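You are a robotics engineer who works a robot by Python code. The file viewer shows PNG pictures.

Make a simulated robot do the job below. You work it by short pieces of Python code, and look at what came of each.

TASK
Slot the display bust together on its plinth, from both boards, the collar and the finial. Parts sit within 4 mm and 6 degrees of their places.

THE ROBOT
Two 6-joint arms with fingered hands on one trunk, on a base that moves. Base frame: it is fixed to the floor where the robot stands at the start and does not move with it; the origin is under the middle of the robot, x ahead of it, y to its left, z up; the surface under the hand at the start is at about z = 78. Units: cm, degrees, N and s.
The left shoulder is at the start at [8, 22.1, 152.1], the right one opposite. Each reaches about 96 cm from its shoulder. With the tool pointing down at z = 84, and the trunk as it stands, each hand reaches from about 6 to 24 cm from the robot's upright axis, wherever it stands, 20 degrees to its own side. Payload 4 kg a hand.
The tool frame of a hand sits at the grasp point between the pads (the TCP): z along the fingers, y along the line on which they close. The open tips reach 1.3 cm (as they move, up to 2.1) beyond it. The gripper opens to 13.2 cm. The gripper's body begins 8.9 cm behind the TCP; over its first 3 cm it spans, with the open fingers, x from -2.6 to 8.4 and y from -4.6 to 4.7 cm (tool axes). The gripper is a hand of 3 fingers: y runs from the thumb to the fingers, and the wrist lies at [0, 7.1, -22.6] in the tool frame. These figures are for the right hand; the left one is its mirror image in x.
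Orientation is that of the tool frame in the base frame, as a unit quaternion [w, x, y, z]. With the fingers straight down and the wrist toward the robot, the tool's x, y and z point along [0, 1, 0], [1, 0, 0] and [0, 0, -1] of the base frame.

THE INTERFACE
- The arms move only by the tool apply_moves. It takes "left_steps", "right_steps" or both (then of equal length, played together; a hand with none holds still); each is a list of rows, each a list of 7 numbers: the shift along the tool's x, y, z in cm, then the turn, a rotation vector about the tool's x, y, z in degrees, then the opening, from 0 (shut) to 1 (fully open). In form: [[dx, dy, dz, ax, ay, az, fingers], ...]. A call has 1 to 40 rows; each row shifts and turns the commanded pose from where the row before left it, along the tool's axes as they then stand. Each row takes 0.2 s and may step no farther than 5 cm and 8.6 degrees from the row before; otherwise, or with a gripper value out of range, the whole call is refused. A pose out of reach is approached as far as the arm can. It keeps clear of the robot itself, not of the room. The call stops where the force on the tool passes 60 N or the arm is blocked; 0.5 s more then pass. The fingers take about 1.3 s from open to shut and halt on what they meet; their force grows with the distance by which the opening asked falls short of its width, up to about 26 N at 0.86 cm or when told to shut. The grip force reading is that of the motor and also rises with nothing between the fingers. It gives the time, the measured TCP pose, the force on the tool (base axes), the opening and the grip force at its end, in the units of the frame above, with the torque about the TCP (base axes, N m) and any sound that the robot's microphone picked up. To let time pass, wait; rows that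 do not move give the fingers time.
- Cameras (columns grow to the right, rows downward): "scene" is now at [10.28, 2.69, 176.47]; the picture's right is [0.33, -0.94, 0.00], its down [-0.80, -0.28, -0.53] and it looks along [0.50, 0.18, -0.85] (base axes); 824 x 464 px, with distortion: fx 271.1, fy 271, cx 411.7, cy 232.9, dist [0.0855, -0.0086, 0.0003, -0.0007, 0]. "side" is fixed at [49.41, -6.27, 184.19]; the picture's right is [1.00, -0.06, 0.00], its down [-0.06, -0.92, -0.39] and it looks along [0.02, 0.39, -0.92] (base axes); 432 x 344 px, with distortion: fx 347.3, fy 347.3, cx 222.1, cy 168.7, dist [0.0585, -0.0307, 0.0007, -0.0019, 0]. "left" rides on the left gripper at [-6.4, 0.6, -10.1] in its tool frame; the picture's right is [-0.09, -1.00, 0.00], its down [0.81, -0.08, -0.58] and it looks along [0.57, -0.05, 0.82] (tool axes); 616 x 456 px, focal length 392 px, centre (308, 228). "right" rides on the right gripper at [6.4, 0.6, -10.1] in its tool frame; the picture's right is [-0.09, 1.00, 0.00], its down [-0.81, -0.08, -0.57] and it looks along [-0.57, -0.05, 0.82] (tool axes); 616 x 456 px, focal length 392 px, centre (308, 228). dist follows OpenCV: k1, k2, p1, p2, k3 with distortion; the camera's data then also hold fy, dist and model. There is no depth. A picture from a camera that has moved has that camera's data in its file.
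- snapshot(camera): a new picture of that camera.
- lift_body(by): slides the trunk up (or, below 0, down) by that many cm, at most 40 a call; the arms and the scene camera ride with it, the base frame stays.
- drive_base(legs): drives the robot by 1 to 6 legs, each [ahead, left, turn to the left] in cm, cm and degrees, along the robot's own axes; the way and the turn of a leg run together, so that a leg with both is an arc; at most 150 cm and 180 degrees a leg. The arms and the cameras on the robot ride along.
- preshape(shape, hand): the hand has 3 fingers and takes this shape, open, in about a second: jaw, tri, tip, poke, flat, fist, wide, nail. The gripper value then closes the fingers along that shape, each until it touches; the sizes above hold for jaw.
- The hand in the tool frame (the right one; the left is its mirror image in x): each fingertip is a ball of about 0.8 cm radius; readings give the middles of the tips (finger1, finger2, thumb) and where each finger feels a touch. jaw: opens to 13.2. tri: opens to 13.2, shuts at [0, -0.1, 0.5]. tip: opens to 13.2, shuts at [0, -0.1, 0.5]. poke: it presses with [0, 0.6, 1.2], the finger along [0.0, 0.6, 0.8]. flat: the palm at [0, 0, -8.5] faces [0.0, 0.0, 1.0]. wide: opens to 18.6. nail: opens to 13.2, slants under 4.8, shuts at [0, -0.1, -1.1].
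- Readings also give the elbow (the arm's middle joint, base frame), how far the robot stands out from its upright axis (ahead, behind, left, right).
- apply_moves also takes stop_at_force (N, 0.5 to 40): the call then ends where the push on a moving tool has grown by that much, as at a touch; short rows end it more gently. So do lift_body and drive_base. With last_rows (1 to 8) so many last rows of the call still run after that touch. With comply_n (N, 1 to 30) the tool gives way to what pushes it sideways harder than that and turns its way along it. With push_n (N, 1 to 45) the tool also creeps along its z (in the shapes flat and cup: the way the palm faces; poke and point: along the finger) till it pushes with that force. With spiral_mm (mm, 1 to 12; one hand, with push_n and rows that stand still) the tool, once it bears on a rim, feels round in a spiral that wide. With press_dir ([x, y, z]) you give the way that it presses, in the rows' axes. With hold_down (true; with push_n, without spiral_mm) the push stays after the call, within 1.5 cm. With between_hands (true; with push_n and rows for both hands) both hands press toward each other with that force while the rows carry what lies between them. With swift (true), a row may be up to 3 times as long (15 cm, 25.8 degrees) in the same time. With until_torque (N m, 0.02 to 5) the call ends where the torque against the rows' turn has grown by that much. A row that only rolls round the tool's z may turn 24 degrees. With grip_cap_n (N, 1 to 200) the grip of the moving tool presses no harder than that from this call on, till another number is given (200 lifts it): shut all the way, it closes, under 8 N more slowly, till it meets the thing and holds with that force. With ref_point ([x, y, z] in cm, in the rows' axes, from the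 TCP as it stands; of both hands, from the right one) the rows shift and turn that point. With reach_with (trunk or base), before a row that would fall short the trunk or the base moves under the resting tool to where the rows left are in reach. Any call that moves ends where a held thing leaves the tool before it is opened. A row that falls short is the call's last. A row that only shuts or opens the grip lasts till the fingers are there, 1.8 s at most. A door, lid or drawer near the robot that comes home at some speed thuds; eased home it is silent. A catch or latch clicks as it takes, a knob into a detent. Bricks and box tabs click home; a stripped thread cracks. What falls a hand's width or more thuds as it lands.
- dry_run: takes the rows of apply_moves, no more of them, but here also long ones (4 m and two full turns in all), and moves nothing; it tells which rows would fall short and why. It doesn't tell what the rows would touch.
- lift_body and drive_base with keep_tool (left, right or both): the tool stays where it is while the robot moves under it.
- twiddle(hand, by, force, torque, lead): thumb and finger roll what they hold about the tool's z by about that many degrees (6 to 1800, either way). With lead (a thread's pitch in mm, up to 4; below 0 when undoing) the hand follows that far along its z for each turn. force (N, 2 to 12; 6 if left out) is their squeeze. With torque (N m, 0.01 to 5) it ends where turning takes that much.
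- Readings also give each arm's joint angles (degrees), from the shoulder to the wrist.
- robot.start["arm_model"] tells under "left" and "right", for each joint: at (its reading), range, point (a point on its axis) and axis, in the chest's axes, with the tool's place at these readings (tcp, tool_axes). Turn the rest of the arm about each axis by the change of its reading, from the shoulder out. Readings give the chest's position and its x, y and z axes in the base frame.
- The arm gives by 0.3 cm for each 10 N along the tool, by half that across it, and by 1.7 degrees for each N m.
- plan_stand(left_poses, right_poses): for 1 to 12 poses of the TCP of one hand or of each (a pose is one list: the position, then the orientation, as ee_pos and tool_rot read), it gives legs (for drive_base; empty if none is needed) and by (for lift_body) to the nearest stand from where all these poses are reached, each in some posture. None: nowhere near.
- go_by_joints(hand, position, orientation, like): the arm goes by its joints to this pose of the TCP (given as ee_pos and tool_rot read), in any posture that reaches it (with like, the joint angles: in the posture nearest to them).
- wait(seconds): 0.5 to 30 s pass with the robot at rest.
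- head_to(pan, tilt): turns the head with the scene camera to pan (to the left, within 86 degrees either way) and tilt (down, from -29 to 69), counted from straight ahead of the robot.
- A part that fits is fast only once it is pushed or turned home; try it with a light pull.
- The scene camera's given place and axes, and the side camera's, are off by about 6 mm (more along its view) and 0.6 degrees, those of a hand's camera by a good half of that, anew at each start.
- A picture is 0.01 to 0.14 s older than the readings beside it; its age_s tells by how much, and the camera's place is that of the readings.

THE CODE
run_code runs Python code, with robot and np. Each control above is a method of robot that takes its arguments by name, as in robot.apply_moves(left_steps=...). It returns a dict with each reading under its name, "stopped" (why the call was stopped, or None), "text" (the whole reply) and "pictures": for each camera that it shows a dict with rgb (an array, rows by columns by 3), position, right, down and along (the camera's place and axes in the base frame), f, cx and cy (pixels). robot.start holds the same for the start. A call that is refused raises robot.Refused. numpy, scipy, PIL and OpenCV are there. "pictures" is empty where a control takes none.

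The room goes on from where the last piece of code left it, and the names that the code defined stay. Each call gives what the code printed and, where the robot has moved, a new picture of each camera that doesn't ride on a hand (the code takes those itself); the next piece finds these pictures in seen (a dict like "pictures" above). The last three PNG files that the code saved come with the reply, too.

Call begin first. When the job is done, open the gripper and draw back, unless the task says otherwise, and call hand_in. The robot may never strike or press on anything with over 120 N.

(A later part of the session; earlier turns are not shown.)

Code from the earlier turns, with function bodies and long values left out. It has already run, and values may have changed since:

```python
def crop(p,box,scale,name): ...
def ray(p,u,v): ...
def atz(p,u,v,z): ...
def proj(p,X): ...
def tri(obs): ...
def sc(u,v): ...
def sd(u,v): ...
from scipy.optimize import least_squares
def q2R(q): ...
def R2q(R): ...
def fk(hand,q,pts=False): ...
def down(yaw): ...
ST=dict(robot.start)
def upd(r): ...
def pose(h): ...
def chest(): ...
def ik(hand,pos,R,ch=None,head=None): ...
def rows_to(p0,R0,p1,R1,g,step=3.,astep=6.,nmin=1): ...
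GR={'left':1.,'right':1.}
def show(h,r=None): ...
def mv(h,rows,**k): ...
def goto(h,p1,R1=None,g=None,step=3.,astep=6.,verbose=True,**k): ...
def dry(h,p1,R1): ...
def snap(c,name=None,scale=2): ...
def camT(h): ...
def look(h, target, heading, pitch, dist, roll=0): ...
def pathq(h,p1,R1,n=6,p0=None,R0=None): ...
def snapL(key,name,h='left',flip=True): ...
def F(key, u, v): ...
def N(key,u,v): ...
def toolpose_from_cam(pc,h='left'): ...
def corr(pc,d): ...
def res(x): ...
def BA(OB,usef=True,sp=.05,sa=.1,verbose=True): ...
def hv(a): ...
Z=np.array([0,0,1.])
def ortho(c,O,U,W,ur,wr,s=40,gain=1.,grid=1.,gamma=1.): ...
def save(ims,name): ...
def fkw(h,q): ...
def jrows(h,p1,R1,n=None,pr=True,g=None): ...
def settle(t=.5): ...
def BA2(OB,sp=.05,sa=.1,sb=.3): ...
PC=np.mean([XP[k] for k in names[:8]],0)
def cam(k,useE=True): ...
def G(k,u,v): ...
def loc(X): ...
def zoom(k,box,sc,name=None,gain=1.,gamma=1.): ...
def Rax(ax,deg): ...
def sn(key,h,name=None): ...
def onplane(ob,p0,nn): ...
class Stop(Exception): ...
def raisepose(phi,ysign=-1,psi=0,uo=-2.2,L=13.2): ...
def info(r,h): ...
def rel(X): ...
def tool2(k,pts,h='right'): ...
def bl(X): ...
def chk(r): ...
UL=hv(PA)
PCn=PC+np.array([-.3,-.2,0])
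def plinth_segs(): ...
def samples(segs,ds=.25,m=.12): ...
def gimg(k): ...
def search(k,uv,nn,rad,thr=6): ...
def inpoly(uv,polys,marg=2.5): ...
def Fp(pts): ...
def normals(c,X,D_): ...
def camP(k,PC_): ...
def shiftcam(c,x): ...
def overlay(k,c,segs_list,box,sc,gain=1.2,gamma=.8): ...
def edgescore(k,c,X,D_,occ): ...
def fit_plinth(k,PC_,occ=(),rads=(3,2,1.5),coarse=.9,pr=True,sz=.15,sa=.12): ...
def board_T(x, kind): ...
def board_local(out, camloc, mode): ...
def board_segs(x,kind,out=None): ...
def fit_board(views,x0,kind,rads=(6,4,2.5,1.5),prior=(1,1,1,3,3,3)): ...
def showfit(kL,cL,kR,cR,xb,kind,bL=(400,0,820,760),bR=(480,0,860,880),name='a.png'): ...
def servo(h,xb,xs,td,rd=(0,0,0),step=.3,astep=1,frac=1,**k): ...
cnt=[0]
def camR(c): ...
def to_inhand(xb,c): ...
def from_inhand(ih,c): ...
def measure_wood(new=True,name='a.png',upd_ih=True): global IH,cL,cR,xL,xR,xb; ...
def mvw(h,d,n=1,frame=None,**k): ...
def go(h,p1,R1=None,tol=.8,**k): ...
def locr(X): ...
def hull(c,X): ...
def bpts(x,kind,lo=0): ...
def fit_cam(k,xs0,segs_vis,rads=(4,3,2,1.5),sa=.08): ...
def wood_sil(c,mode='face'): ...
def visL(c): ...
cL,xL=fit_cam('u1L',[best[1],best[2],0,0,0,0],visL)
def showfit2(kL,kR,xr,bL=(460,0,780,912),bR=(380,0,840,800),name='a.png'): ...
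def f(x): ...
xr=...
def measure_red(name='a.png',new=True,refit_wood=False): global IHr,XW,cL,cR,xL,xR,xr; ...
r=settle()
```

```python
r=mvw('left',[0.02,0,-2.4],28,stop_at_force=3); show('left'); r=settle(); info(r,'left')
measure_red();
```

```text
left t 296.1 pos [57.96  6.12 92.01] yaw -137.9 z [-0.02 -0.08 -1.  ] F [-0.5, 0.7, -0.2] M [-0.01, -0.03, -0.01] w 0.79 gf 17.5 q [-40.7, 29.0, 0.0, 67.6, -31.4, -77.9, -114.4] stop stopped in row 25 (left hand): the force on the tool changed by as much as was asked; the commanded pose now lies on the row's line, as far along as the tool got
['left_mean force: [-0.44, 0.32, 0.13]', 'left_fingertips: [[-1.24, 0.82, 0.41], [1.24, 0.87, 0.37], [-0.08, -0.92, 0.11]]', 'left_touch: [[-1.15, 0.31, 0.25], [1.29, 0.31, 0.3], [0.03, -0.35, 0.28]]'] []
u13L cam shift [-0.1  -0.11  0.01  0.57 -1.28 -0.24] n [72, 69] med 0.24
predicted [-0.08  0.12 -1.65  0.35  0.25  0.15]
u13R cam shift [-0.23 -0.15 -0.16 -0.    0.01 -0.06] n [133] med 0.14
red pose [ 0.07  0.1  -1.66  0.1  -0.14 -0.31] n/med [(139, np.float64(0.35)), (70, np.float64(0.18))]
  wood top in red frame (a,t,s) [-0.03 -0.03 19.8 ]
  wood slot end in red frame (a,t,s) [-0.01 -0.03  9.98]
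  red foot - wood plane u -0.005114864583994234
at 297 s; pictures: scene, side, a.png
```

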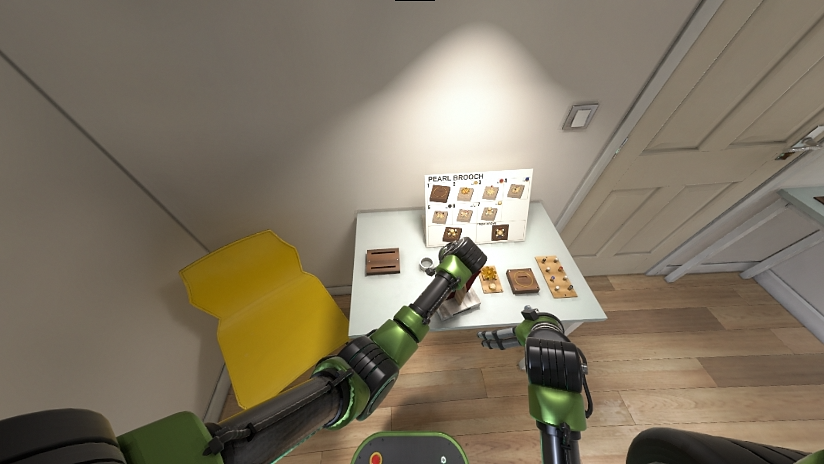

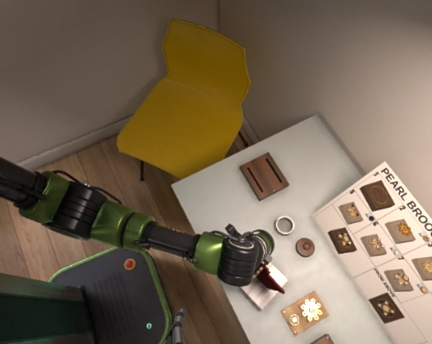

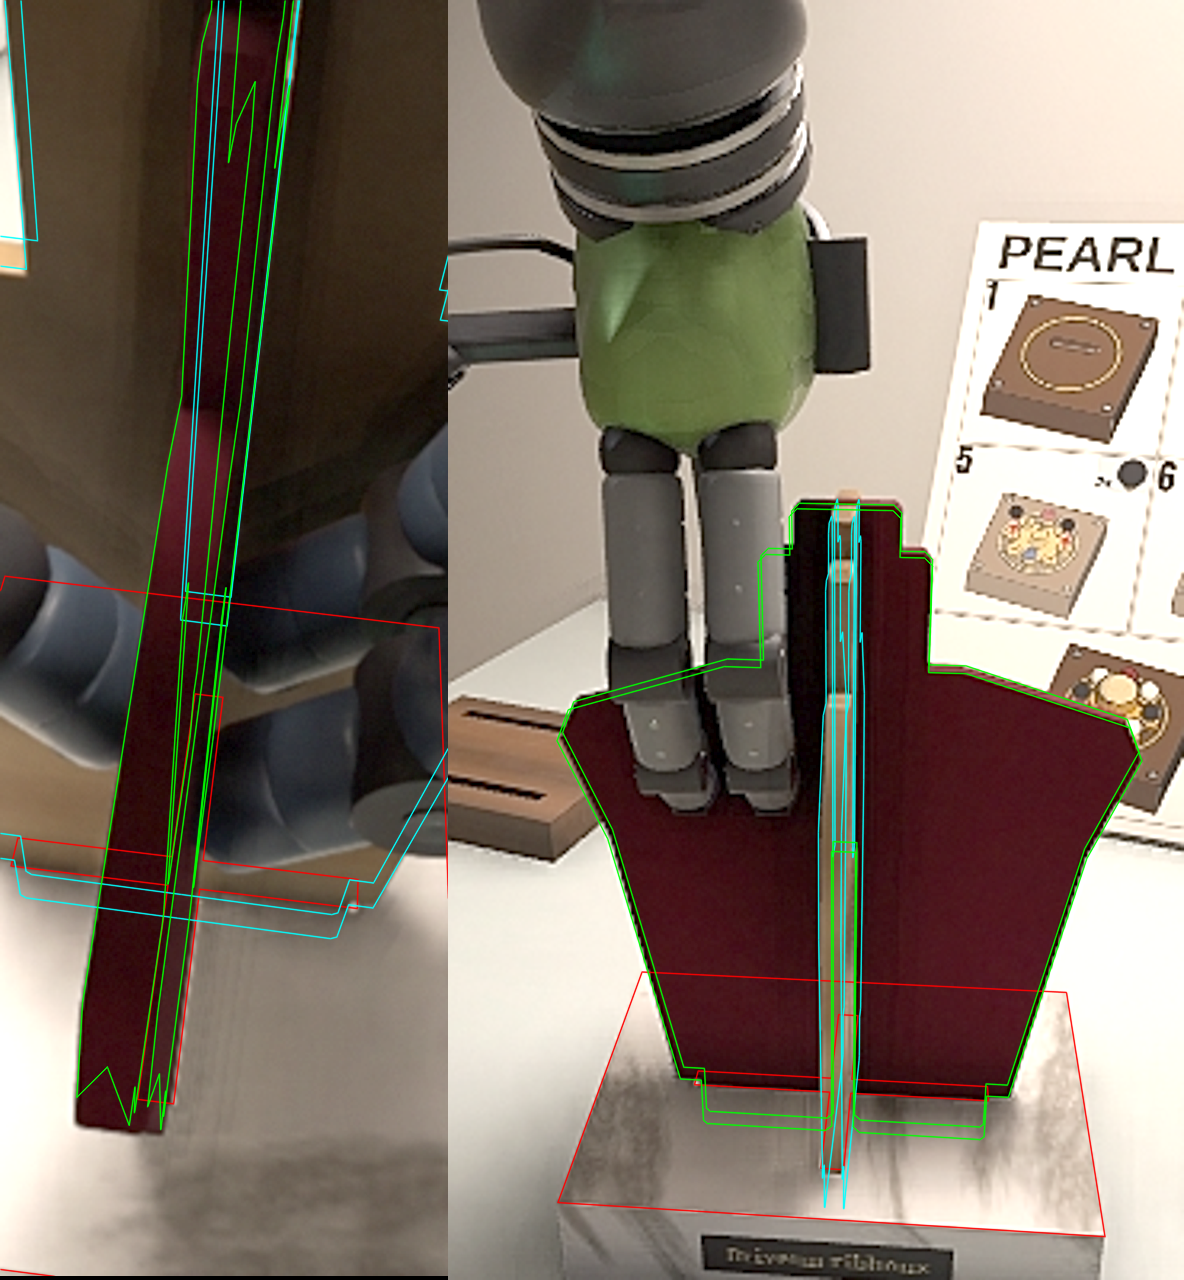

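```python
mv('left',[[0,0,0,0,0,0,g] for g in(.04,.06,.09,.12,.16,.22,.3,.3)]); show('left')
chk(mvw('left',[-.8,0,0],2)); chk(mvw('left',[-1,0,12],8,stop_at_force=5)); 
go('left',PCn*[1,1,0]-UL*6+Z*106,down(221.3),g=1); settle(); settle()
sn('v1L','left','a.png'); sn('v1R','right','b.png')
```

```text
left t 299.4 pos [57.95  6.12 92.01] yaw -137.9 z [-0.02 -0.08 -1.  ] F [-0.2, -0.3, 0.0] M [-0.01, 0.0, -0.01] w 4.0 gf 0.0 q [-40.7, 29.0, 0.0, 67.6, -31.5, -77.9, -114.4] stop None
left t 306.3 pos [ 55.66   8.29 106.25] yaw -138.9 z [ 0.01  0.   -1.  ] F [-0.2, 0.4, -0.4] M [0.02, 0.03, -0.01] w 11.57 gf 0.0 q [-41.4, 29.1, 0.0, 90.9, -35.4, -96.9, -129.1] stop None
at 307 s; pictures: scene, side, a.png, b.png
```

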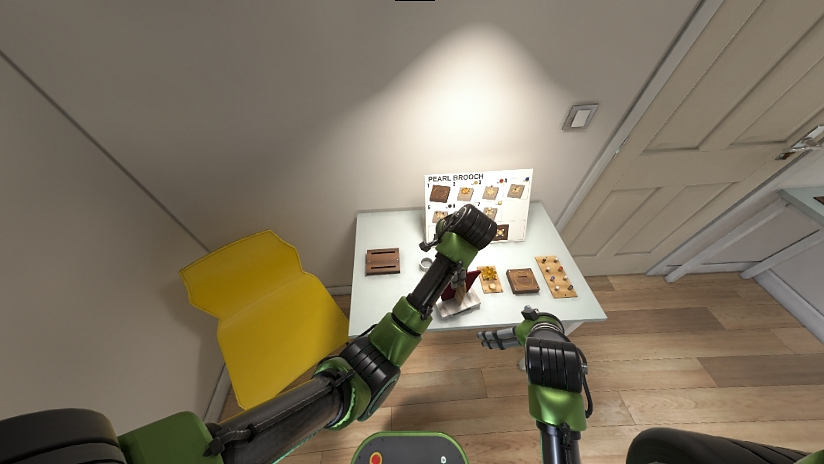

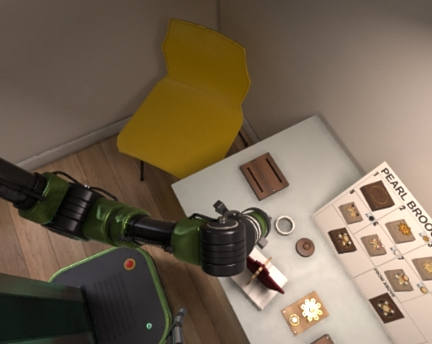

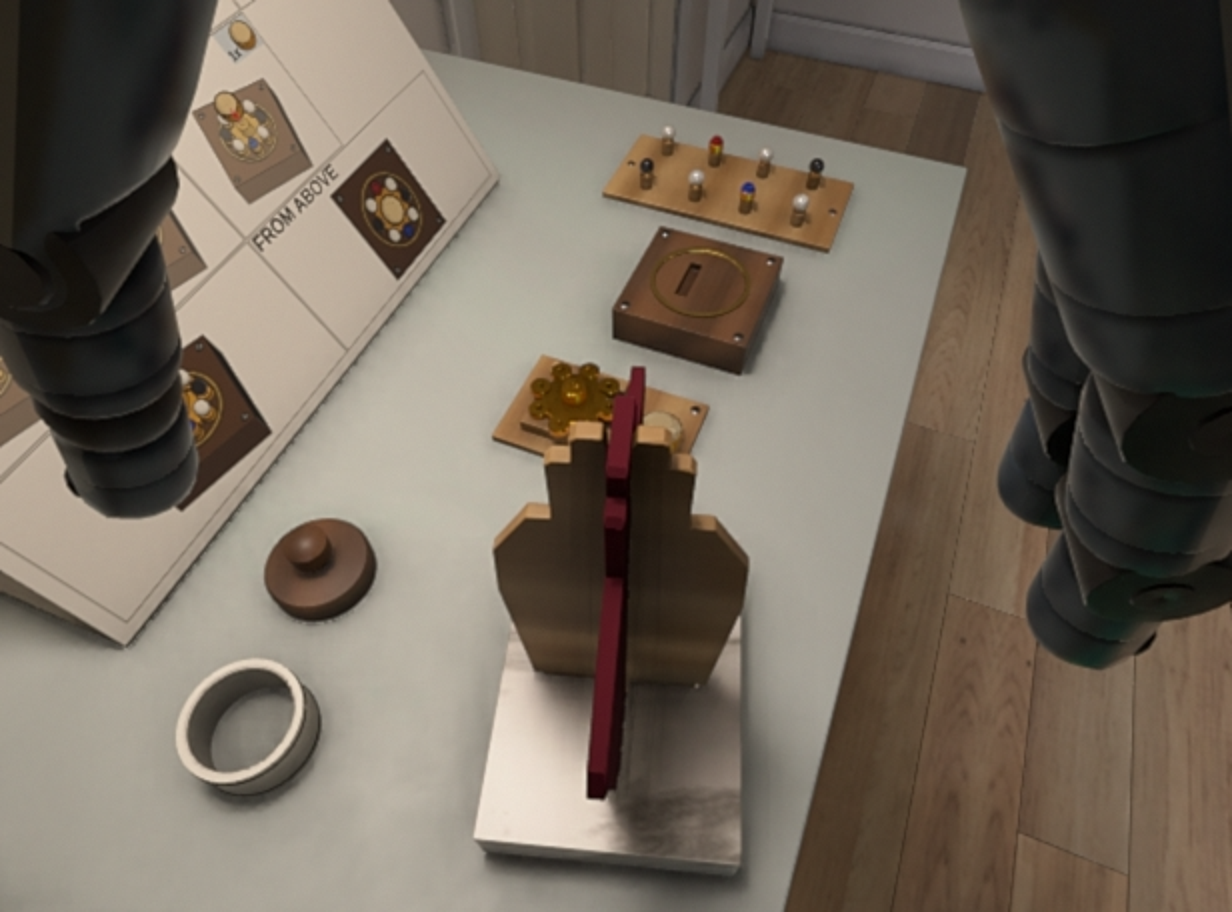

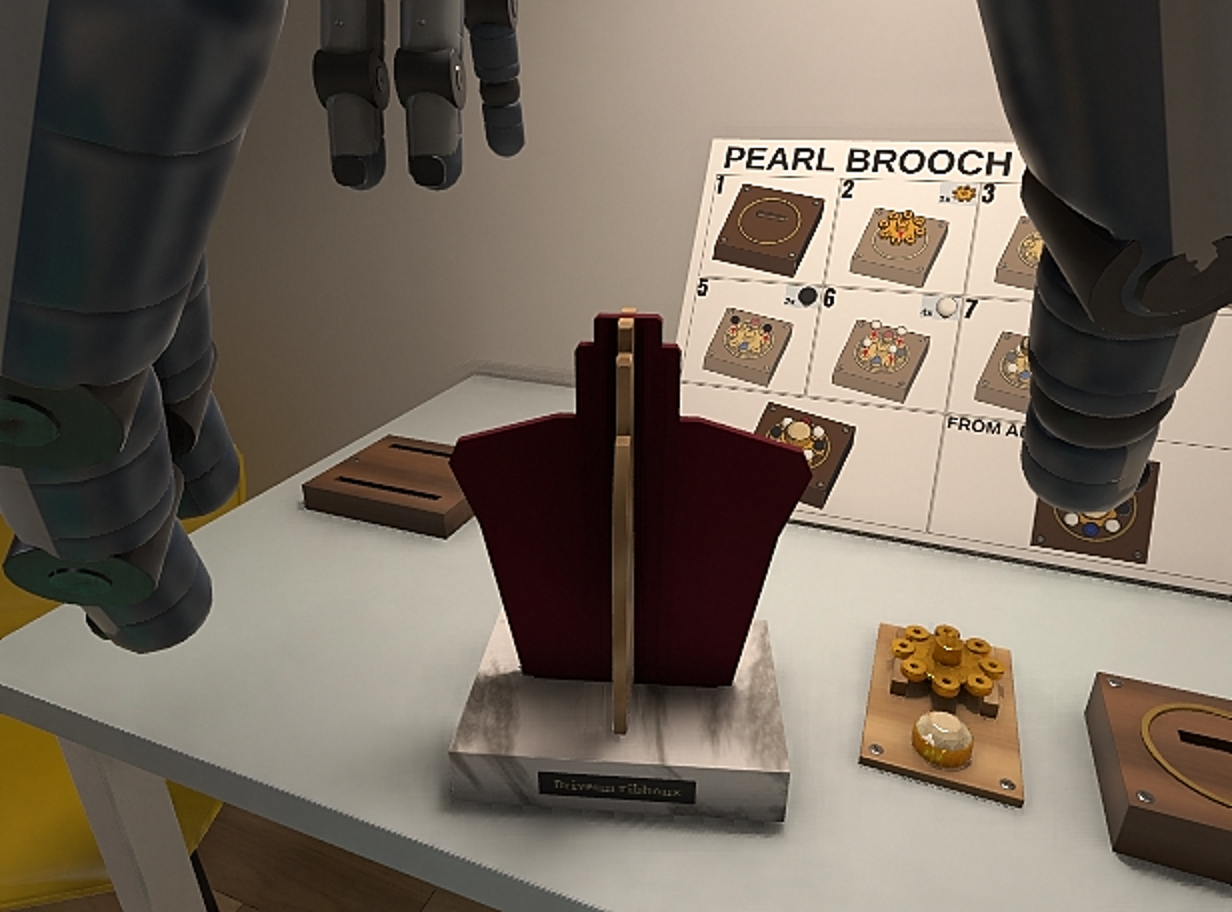

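```python
def circ(c,r,z,N=48):
    t=np.linspace(0,2*np.pi,N,endpoint=False); return np.stack([c[0]+r*np.cos(t),c[1]+r*np.sin(t),z+0*t],1),np.stack([-np.sin(t),np.cos(t),0*t],1)
def circ_segs(c,r,z,N=36):
    X,_=circ(c,r,z,N); return [(X[i],X[(i+1)%N]) for i in range(N)]
print('ring',tri([G('q1',549,179),G('q2',771,89),G('q3',880,213)]),tri([G('s1',760,368),G('s3',809,229),G('v1L',242,722),G('u1L',281,810)]))
print('knob',tri([G('q1',726,165),G('q2',955,182)]),tri([G('s1',726,260),G('s3',755,95),G('v1L',307,545),G('u1L',333,642)]))
save([zoom('q1',(470,120,800,280),4,gain=1.1,gamma=.8)],'a.png'); save([zoom('p2',(350,190,680,360),4,gain=1.1,gamma=.8)],'b.png')
c_=np.array([7.4,2.1,140.]); hd=19.8
for p,y in [((69.6,17.7,80.2),195),((74.9,11,80),190),((59.6,3.6,97),195),((59.6,3.6,104),195),((69.6,17.7,104),195)]:
    q=ik('left',p,down(y),c_,hd); print(p,y,None if q is None else (q.round(0),Rax(Z,hd)@fk('left',q,True)[2][3]+c_))
for a_ in [(60,10,28),(70,10,28),(80,10,28),(60,20,28),(70,20,28),(80,20,28),(55,5,25)]:
    p,R=look('right',PC+Z*17,*a_,180); q=ik('right',p,R,c_,hd); print(' R',a_,p,None if q is None else q.round(0))
```

```text
ring (array([70.33, 17.66, 80.56]), [0.1, 0.2, 0.3]) (array([70.12, 17.37, 80.61]), [0.6, 1.1, 1.0, 0.9])
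knob (array([75.24, 10.63, 81.96]), [0.1, 0.1]) (array([75.61, 10.58, 81.38]), [1.0, 1.2, 1.0, 1.2])
(69.6, 17.7, 80.2) 195 (array([ -29.,   31.,    0.,   53.,  -21.,  -49., -147.]), array([ 29.61,  21.47, 110.05]))
(74.9, 11, 80) 190 None
(59.6, 3.6, 97) 195 (array([ -47.,   25.,    0.,   92.,  -26.,  -85., -143.]), array([ 24.12,  16.56, 107.56]))
(59.6, 3.6, 104) 195 (array([ -47.,   29.,    0.,   97.,  -26.,  -94., -147.]), array([ 26.38,  15.4 , 109.19]))
(69.6, 17.7, 104) 195 (array([ -29.,   36.,    0.,   85.,  -15.,  -84., -159.]), array([ 32.  ,  21.09, 112.06]))
 R (60, 10, 28) [ 51.85  -9.98 100.47] [  36.  -33.    0.  145.   28.  -59. -156.]
 R (70, 10, 28) [ 54.37 -11.17 100.47] [  41.  -22.    0.  139.   39.  -71. -166.]
 R (80, 10, 28) [ 57.06 -11.9  100.47] [  43.  -13.    0.  132.   46.  -79. -172.]
 R (60, 20, 28) [ 52.18  -9.41 103.21] None
 R (70, 20, 28) [ 54.6  -10.55 103.21] [  32.  -17.    0.  146.   23.  -80. -158.]
 R (80, 20, 28) [ 57.17 -11.25 103.21] [  35.   -9.    0.  139.   33.  -86. -166.]
 R (55, 5, 25) [52.31 -6.9  98.81] [  24.  -37.    0.  142.   18.  -43. -141.]
at 307 s; pictures: a.png, b.png
```

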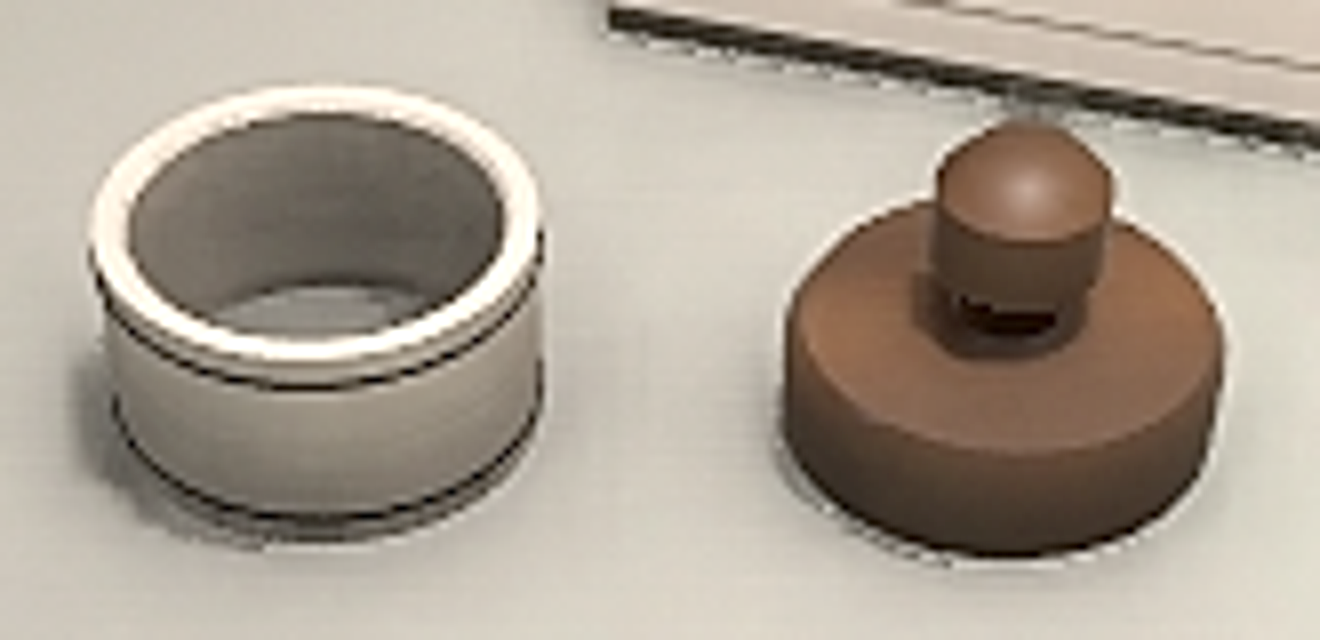

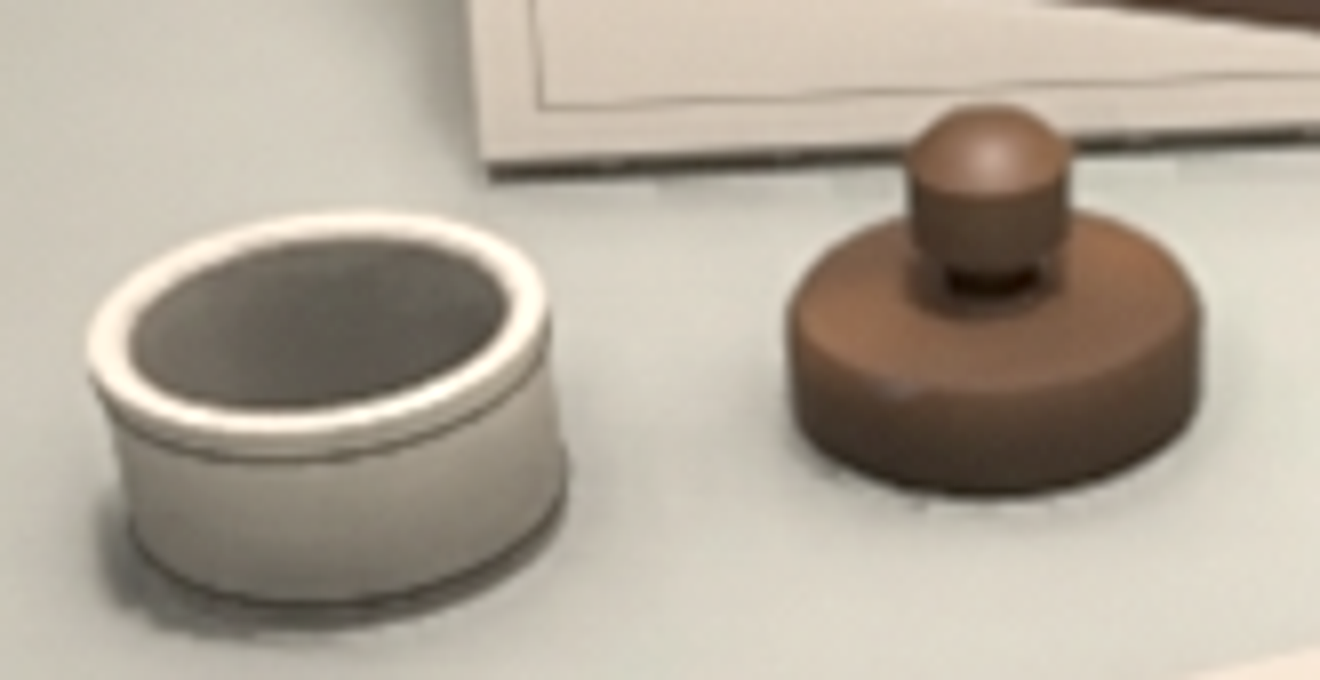

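```python
c_=np.array([4.6,0,146.]); hd=0
for p,y in [((70.15,17.4,80.2),195),((75.4,10.6,79.7),190),((59.6,3.6,97),195),((59.6,3.6,104),195),((69.6,17.7,104),195)]:
    q=ik('left',p,down(y),c_,hd); print(p,y,None if q is None else (q.round(0),Rax(Z,hd)@fk('left',q,True)[2][3]+c_))
for a_ in [(45,10,28),(55,10,28),(65,10,28),(55,18,28),(65,18,28),(55,5,25)]:
    p,R=look('right',PC+Z*17,*a_,180); q=ik('right',p,R,c_,hd); print(' R',a_,p,None if q is None else q.round(0))
print(ik('right',*pose('right'),c_,hd))
go('left',[60,20,106],down(200))
print(ik('left',*pose('left'),c_,hd))
```

```text
(70.15, 17.4, 80.2) 195 (array([  -7.,   24.,    0.,   54.,  -21.,  -42., -147.]), array([ 30.84,  19.57, 113.41]))
(75.4, 10.6, 79.7) 190 None
(59.6, 3.6, 97) 195 (array([ -26.,   13.,    0.,   99.,  -25.,  -81., -141.]), array([ 23.07,  16.53, 110.38]))
(59.6, 3.6, 104) 195 (array([ -26.,   17.,    0.,  106.,  -25.,  -91., -146.]), array([ 25.17,  15.49, 111.27]))
(69.6, 17.7, 104) 195 (array([  -7.,   25.,    0.,   94.,  -14.,  -81., -161.]), array([ 31.13,  19.64, 113.57]))
 R (45, 10, 28) [ 48.56  -7.42 100.47] [-23. -25.   0. 131. -28. -52. -94.]
 R (55, 10, 28) [ 50.68  -9.22 100.47] [  -9.  -22.    0.  128.   -2.  -47. -124.]
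 R (65, 10, 28) [ 53.09 -10.63 100.47] [   1.  -15.    0.  123.   20.  -51. -147.]
 R (55, 18, 28) [ 50.96  -8.83 102.67] [ -13.  -16.    0.  132.   -9.  -62. -123.]
 R (65, 18, 28) [ 53.29 -10.19 102.67] [  -5.  -11.    0.  127.    8.  -62. -142.]
 R (55, 5, 25) [52.31 -6.9  98.81] [ -11.  -21.    0.  122.   -3.  -39. -118.]
[ -21.15  -22.98    0.    137.51  -24.91  -69.64 -109.5 ]
left t 308.9 pos [ 60.01  19.91 106.06] yaw -159.9 z [-0. -0. -1.] F [-0.4, -0.8, -0.5] M [-0.02, 0.02, 0.02] w 13.17 gf 0.1 q [-26.0, 28.5, 0.0, 91.7, -16.6, -83.5, -157.4] stop None
[  -6.06   13.11    0.    115.01  -16.35  -91.41 -159.69]
at 309 s; pictures: scene, side
```

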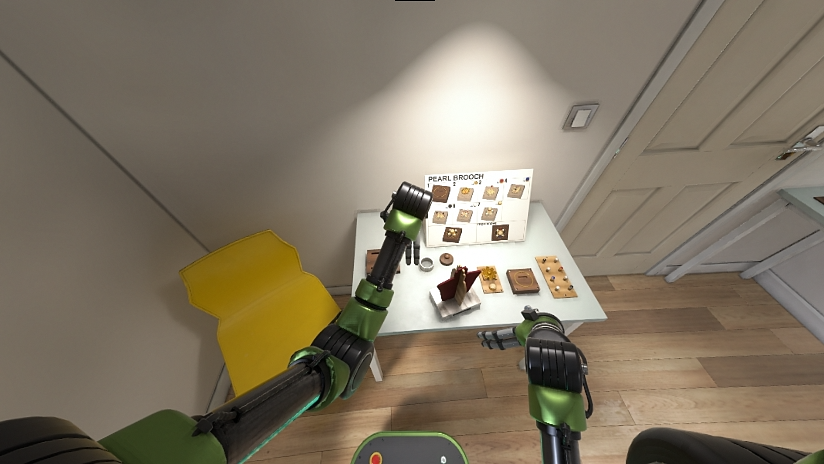

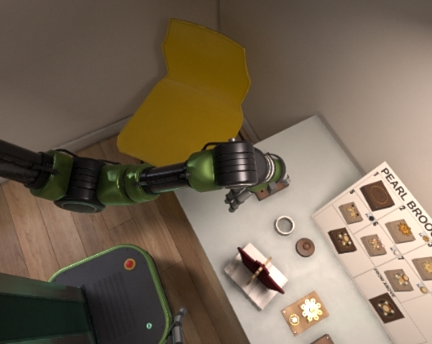

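```python
c_=np.array([8,0,142.]); hd=0
for p,y in [((70.15,17.4,80.2),195),((75.4,10.6,79.7),190),((59.6,3.6,104),195)]:
    q=ik('left',p,down(y),c_,hd); print(p,y,None if q is None else (q.round(0),Rax(Z,hd)@fk('left',q,True)[2][3]+c_))
p,R=look('right',PC+Z*17,55,12,28,180); print(p,ik('right',p,R,c_,hd),ik('right',p,R))
pathq('right',p,R,2)
go('right',p,R)
r=chk(upd(robot.drive_base(legs=[[7.1,-.9,-19.8]],keep_tool='both'))); print(ST['chest position'],ST['robot x, y, heading'])
r=chk(upd(robot.lift_body(by=-4,keep_tool='both'))); print(ST['chest position']); show('left'); show('right')
upd(robot.head_to(pan=15,tilt=52));
```

```text
(70.15, 17.4, 80.2) 195 (array([  -8.,   16.,    0.,   73.,  -18.,  -53., -151.]), array([ 29.48,  20.05, 107.09]))
(75.4, 10.6, 79.7) 190 (array([ -13.,   28.,    0.,   54.,  -20.,  -46., -147.]), array([ 35.98,  17.05, 110.75]))
(59.6, 3.6, 104) 195 (array([ -28.,   16.,    0.,  115.,  -26.,  -99., -148.]), array([ 27.86,  15.29, 107.05]))
[ 50.73  -9.15 101.03] [ -11.65  -24.35    0.    138.92   -5.33  -56.35 -121.65] [  17.96  -27.02    0.    134.1     5.17  -48.81 -133.2 ]
0.00 [   5.  -31.    0.  143.  -21.  -65. -114.]
0.50 [  12.  -29.    0.  139.   -9.  -56. -123.]
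1.00 [  18.  -27.    0.  134.    5.  -49. -133.]
right t 310.0 pos [ 48.46  -9.77 101.54] yaw 145.3 z [ 0.38  0.48 -0.79] F [0.1, 0.5, -0.2] M [0.01, 0.01, 0.04] w 13.2 gf 0.1 q [13.8, -29.5, 0.0, 138.8, -6.1, -54.8, -125.0] stop None
Traceback (most recent call last):
  File "code81", line 7, in <module>
    go('right',p,R)
    ~~^^^^^^^^^^^^^
  File "code63", line 5, in go
    if np.linalg.norm(pose(h)[0]-p1)>tol: raise Stop('fell short')
                                          ^^^^^^^^^^^^^^^^^^^^^^^^
Stop: fell short
at 310 s; pictures: scene, side
```

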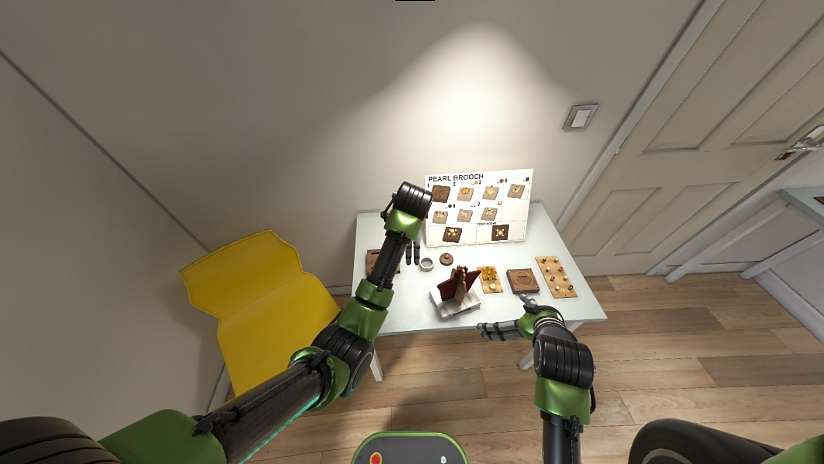

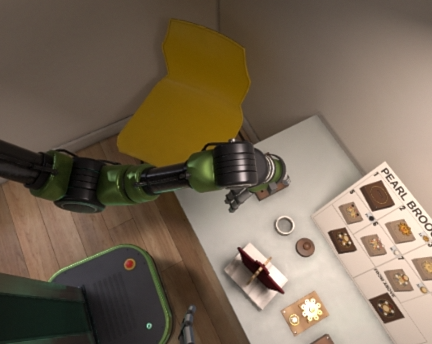

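```python
print(ST['text'][:400]); dry('right',p,R)
r=chk(upd(robot.drive_base(legs=[[7.1,-.9,-19.8]],keep_tool='left'))); print(ST['chest position'],ST['robot x, y, heading'])
r=chk(upd(robot.lift_body(by=-4,keep_tool='left'))); print(ST['chest position']); show('left'); show('right')
upd(robot.head_to(pan=15,tilt=52))
for a_ in [(55,12,28),(65,12,28),(75,12,28)]:
    p,R=look('right',PC+Z*17,*a_,180); print(a_,p,ik('right',p,R)); print(robot.dry_run(right_steps=rows_to(*pose('right'),p,R,1))['text'])
```

```text
time_s: 310.0
left_ee_pos: [60.07, 19.78, 106.02]
left_tool_rot: [0.001, 0.82, -0.573, -0.001]
left_ft_force: [0.2, 0.1, -0.7]
left_moment: [0.0, -0.01, -0.05]
left_width: 13.17
left_finger_force: 0.1
left_shape: jaw
left_fingertips: [[-1.23, 7.37, 0.53], [1.27, 7.35, 0.5], [-0.07, -7.45, 0.42]]
left_joint angles: [-26.1, 28.6, 0.0, 91.6, -16.6, -83.5, -157.4]
left_elbow: [21.75, 20.89, 114.55]
ri
right hand would fall short: row 1 (row 1: the arm would meet the robot's body; short by 2.4 cm and 7.0 degrees; no clear posture reaches the last pose from here; it does with the base 0.0 cm ahead and 10.0 to the left; it does with the tool turned by [-5.0, -10.0, -10.0] degrees about the base axes; with reach_with the robot looks for a place from which the rows are in reach)
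right fingertips at the last pose, as now bent (base frame): [[44.3, -5.8, 99.1], [45.1, -4.2, 100.8], [57.4, -12.8, 101.0]]
[7.96, -0.0, 145.98] [7.82, -0.26, 0.1]
[7.97, 0.06, 142.11]
left t 314.8 pos [ 59.97  19.74 106.1 ] yaw -160.4 z [ 0.  0. -1.] F [-0.9, 0.7, 0.4] M [0.02, -0.03, -0.05] w 13.17 gf 0.0 q [-7.1, 12.0, 0.0, 125.1, -17.3, -99.8, -161.7] stop None
right t 314.8 pos [ 49.61 -25.13  97.53] yaw 125.2 z [ 0.52  0.32 -0.79] F [0.2, 0.1, -0.3] M [0.02, 0.02, 0.0] w 13.2 gf 0.1 q [13.8, -29.5, 0.0, 138.5, -6.1, -54.5, -125.0] stop None
(55, 12, 28) [ 50.73  -9.15 101.03] [ -11.38  -24.47    0.    138.8    -5.18  -56.1  -121.8 ]
every row is in reach
right fingertips at the last pose, as now bent (base frame): [[44.1, -5.9, 99.4], [44.9, -4.3, 101.0], [57.3, -12.9, 101.2]]
(65, 12, 28) [ 53.13 -10.54 101.03] [  -0.54  -17.92    0.    134.26   15.58  -59.85 -143.71]
every row is in reach
right fingertips at the last pose, as now bent (base frame): [[46.0, -8.4, 99.4], [46.5, -6.8, 101.0], [60.2, -13.1, 101.2]]
(75, 12, 28) [ 55.72 -11.5  101.03] [   5.55   -9.95    0.    127.6    29.4   -66.58 -157.96]
every row is in reach
right fingertips at the last pose, as now bent (base frame): [[48.3, -10.7, 99.4], [48.6, -8.9, 101.0], [63.1, -12.8, 101.2]]
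at 316 s; pictures: scene, side
```

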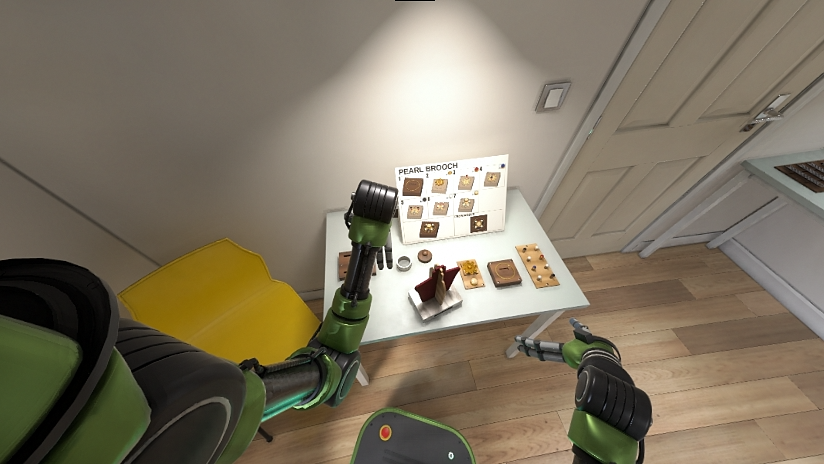

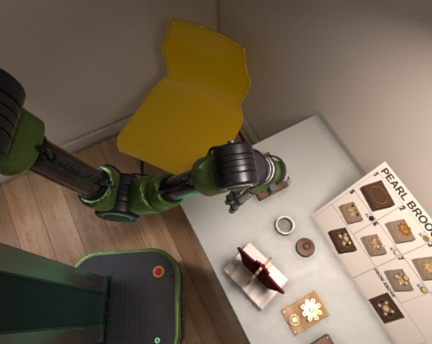

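```python
p,R=look('right',PC+Z*15,56,14,30,180); t=robot.dry_run(right_steps=rows_to(*pose('right'),p,R,1))['text']; print(p,t)
assert 'every row' in t
go('right',p,R)
CO=np.array([70.15,17.4,0])
go('left',CO-hv(-70)*6+Z*94,down(200),g=.7); settle(); sn('x1L','left','a.png'); sn('x1R','right','b.png')
go('left',CO+Z*86,down(200)); settle(); sn('x2L','left','c.png')
```

```text
[ 49.94 -10.82 100.06] every row is in reach
right fingertips at the last pose, as now bent (base frame): [[43.2, -7.7, 98.4], [44.0, -6.1, 100.0], [56.5, -14.5, 100.2]]
right t 317.6 pos [ 50.2  -11.01 100.11] yaw 150.0 z [ 0.36  0.54 -0.76] F [-0.1, -0.7, -0.3] M [-0.02, -0.01, 0.0] w 13.2 gf 0.1 q [-7.2, -25.8, 0.0, 139.4, -0.5, -56.4, -128.8] stop None
left t 319.8 pos [68.06 23.1  93.97] yaw -159.8 z [-0.  0. -1.] F [0.7, -0.2, 0.1] M [0.02, 0.03, 0.03] w 9.11 gf 0.1 q [-1.7, 13.6, 0.0, 99.7, -14.6, -75.8, -159.2] stop None
left t 321.6 pos [70.1  17.08 86.  ] yaw -160.3 z [-0. -0. -1.] F [-0.1, -0.4, -0.2] M [0.0, -0.01, -0.01] w 9.11 gf 0.1 q [-8.4, 15.5, 0.0, 83.5, -19.6, -64.0, -148.6] stop None
at 322 s; pictures: scene, side, a.png, b.png, c.png
```

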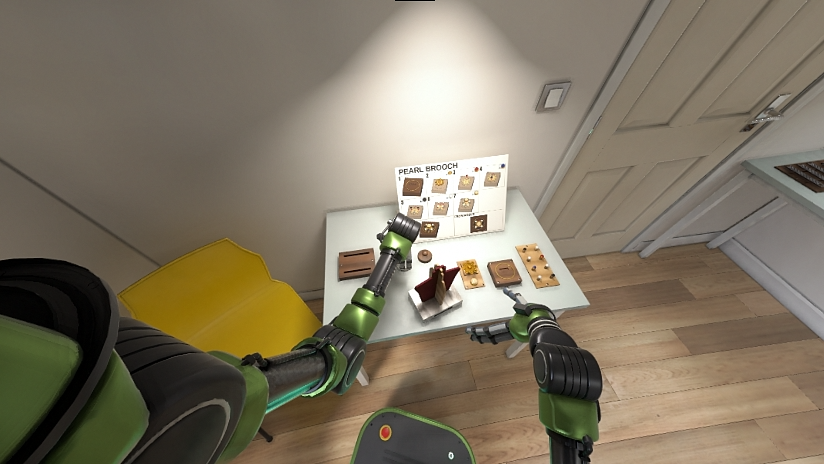

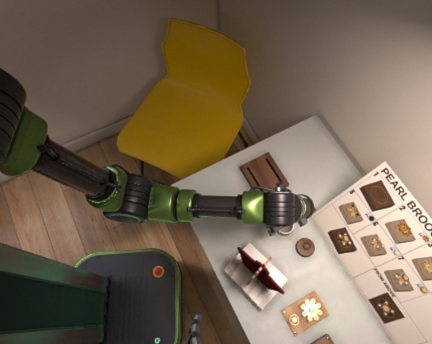

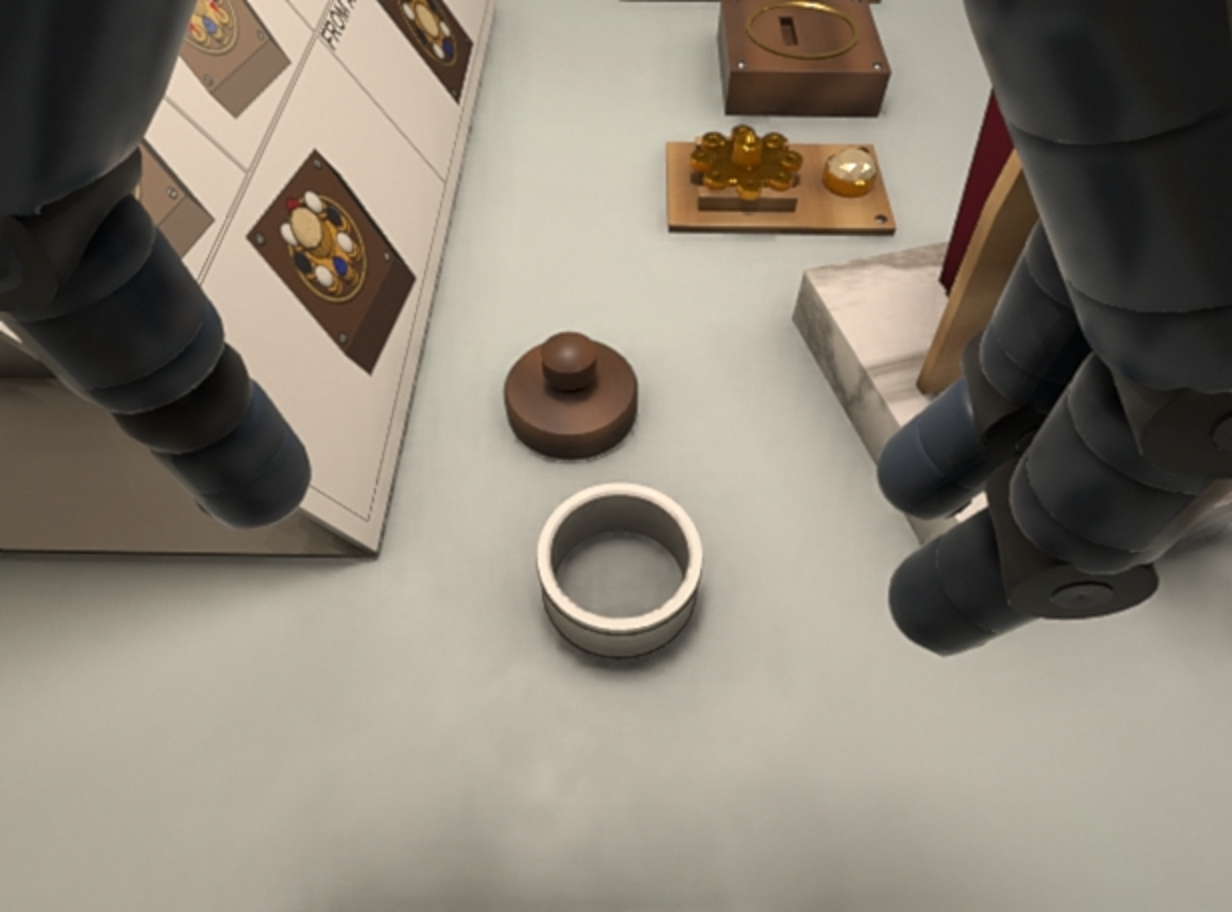

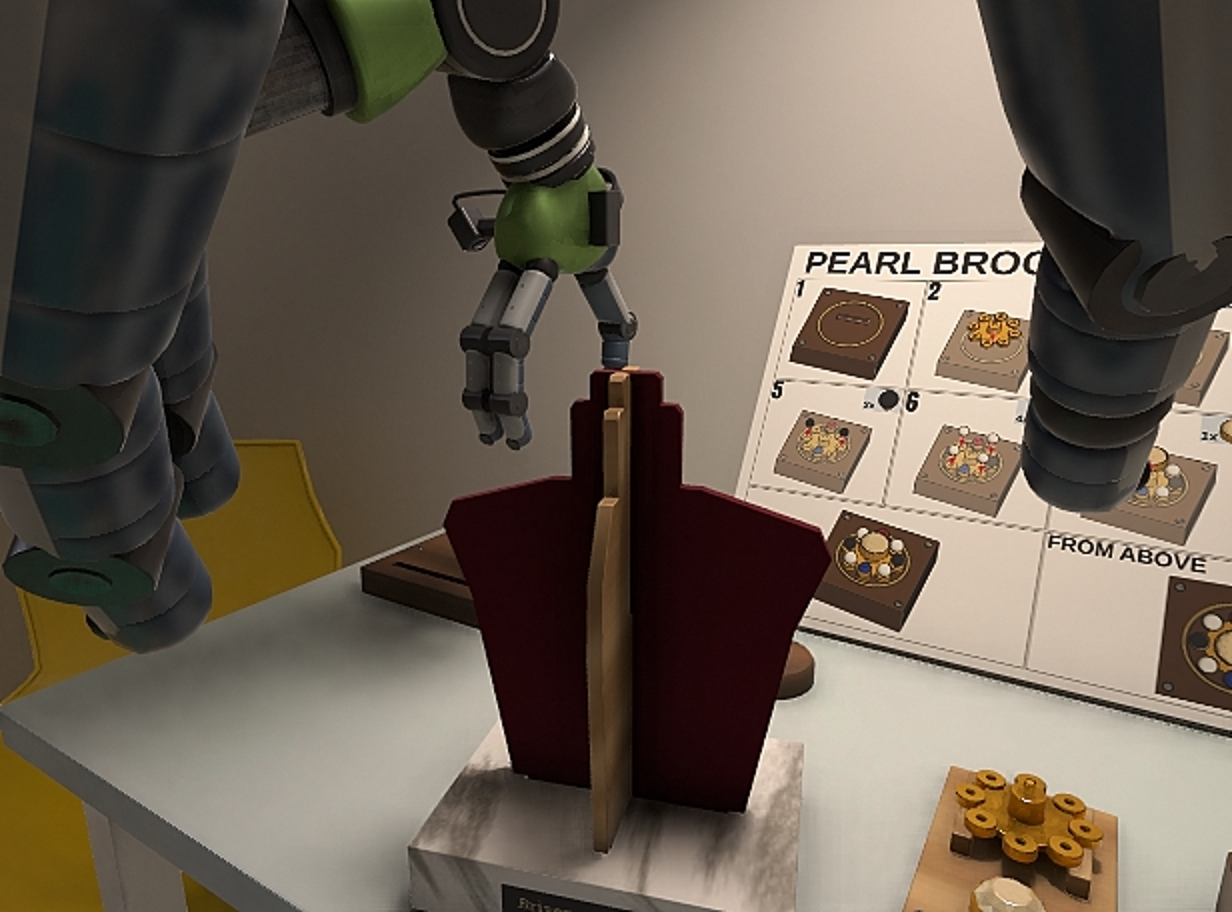

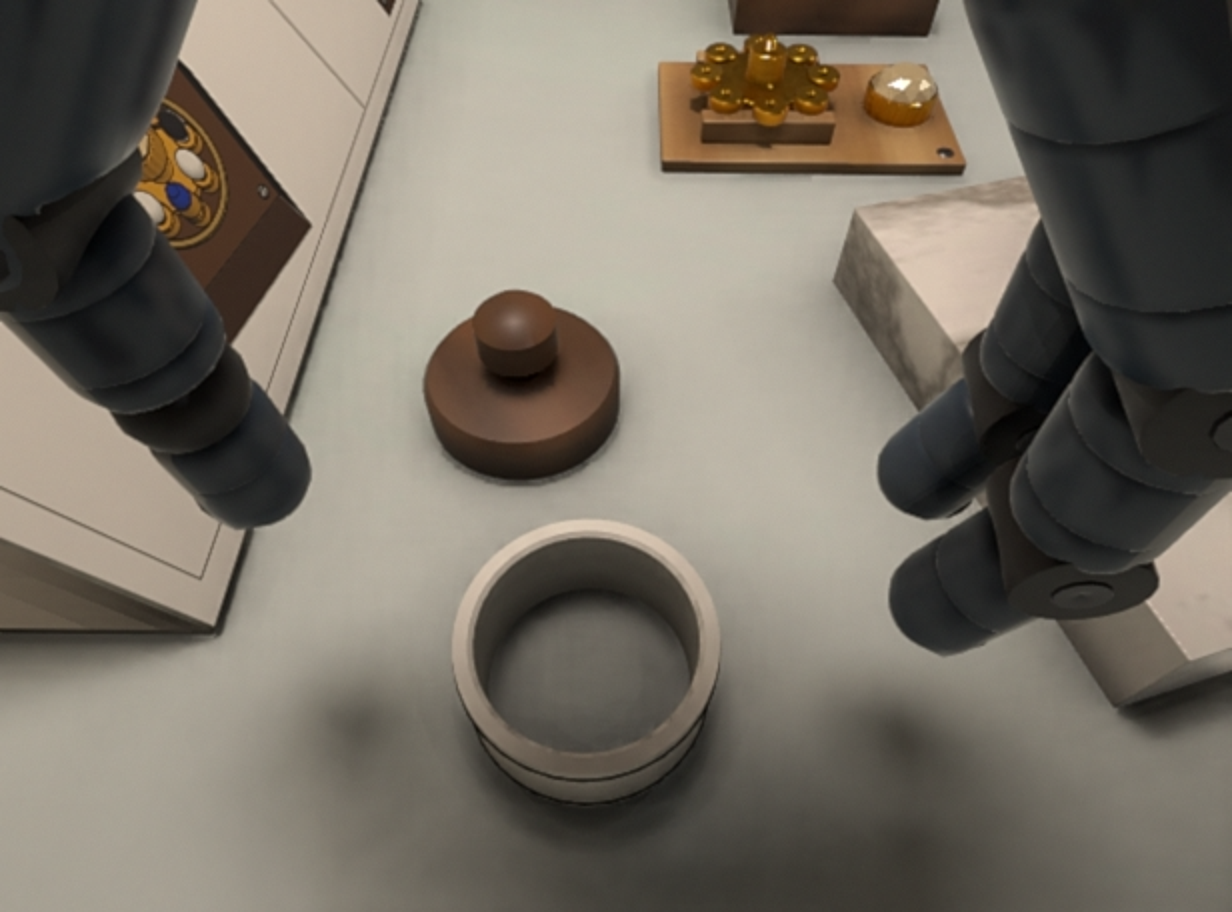

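```python
def circfit(c,k,pts,z):
    X=np.array([atz(c,*F(k,*p)[1:],z) for p in pts])[:,:2]
    s=least_squares(lambda x:np.linalg.norm(X-x[:2],axis=1)-x[2],np.r_[X.mean(0),2]); return s.x
def refine_circle(k,c,x,z,rads=(3,2,1.5),occ=(),arc=None):
    x=np.array(x,float)
    for rad in rads:
        X,D_=circ(x,x[2],z,72); uv,nn=normals(c,X,D_); tg,ok=search(k,uv,nn,rad); ok&=~inpoly(uv,occ)
        if arc is not None: ok&=arc(X-np.r_[x[:2],z])
        x=least_squares(lambda x:((proj(c,circ(x,x[2],z,72)[0])-tg)*nn).sum(1)[ok]/.5,x,loss='cauchy').x
    return x
for z in(80.5,80.6,80.7):
  for k,pi,po in [('x1L',[(551,556),(688,556),(620,494),(620,619)],[(537,556),(703,556),(620,483),(620,631)]),('x2L',[(473,645),(700,642),(586,535),(586,752)],[(452,648),(720,645),(586,519),(586,778)])]:
    c=cam(k); print(z,k,refine_circle(k,c,circfit(c,k,pi,z),z),refine_circle(k,c,circfit(c,k,po,z),z))
print(pose('left')[0])
```

```text
80.5 x1L [70.22 17.12  2.35] [70.23 17.08  2.8 ]
80.5 x2L [70.38 17.16  2.39] [70.39 17.14  2.84]
80.6 x1L [70.19 17.17  2.34] [70.21 17.12  2.79]
80.6 x2L [70.36 17.19  2.37] [70.37 17.17  2.82]
80.7 x1L [70.17 17.22  2.33] [70.19 17.17  2.77]
80.7 x2L [70.34 17.23  2.36] [70.35 17.21  2.8 ]
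[70.06 17.12 86.02]
at 322 s; pictures: none, as the robot has not moved
```

```python
GR['left']=.6
chk(mvw('left',[.33,.1,-2.5],3,frame='w'))
chk(mvw('left',[0,0,-3.5],7,frame='w',stop_at_force=3)); settle(); show('left')
sn('x3L','left','a.png')
r=mv('left',[[0,0,0,0,0,0,g] for g in(.54,.5,.47,.44,.41,.38,.3,0,0)],grip_cap_n=10); r=settle(); show('left'); info(r,'left')
sn('x4L','left','b.png')
```

```text
left t 325.6 pos [70.45 17.25 80.1 ] yaw -160.3 z [-0. -0. -1.] F [-0.3, 0.4, -0.9] M [0.02, -0.01, -0.02] w 7.8 gf 0.1 q [-8.2, 16.2, 0.0, 73.0, -21.6, -54.6, -144.7] stop None
left t 328.9 pos [70.44 17.25 80.1 ] yaw -160.3 z [-0. -0. -1.] F [1.3, 0.7, -0.8] M [-0.01, -0.04, -0.01] w 4.89 gf 10.0 q [-8.2, 16.2, 0.0, 73.0, -21.6, -54.6, -144.7] stop None
['left_mean force: [-0.19, 0.43, -0.06]', 'left_fingertips: [[-1.17, 3.4, 0.53], [1.24, 3.22, 0.52], [0.01, -3.14, 0.43]]', 'left_touch: [[-1.01, 2.7, 0.51], [0.9, 2.67, 0.55], [0.0, -2.49, 0.34]]'] []
at 329 s; pictures: scene, side, a.png, b.png
```

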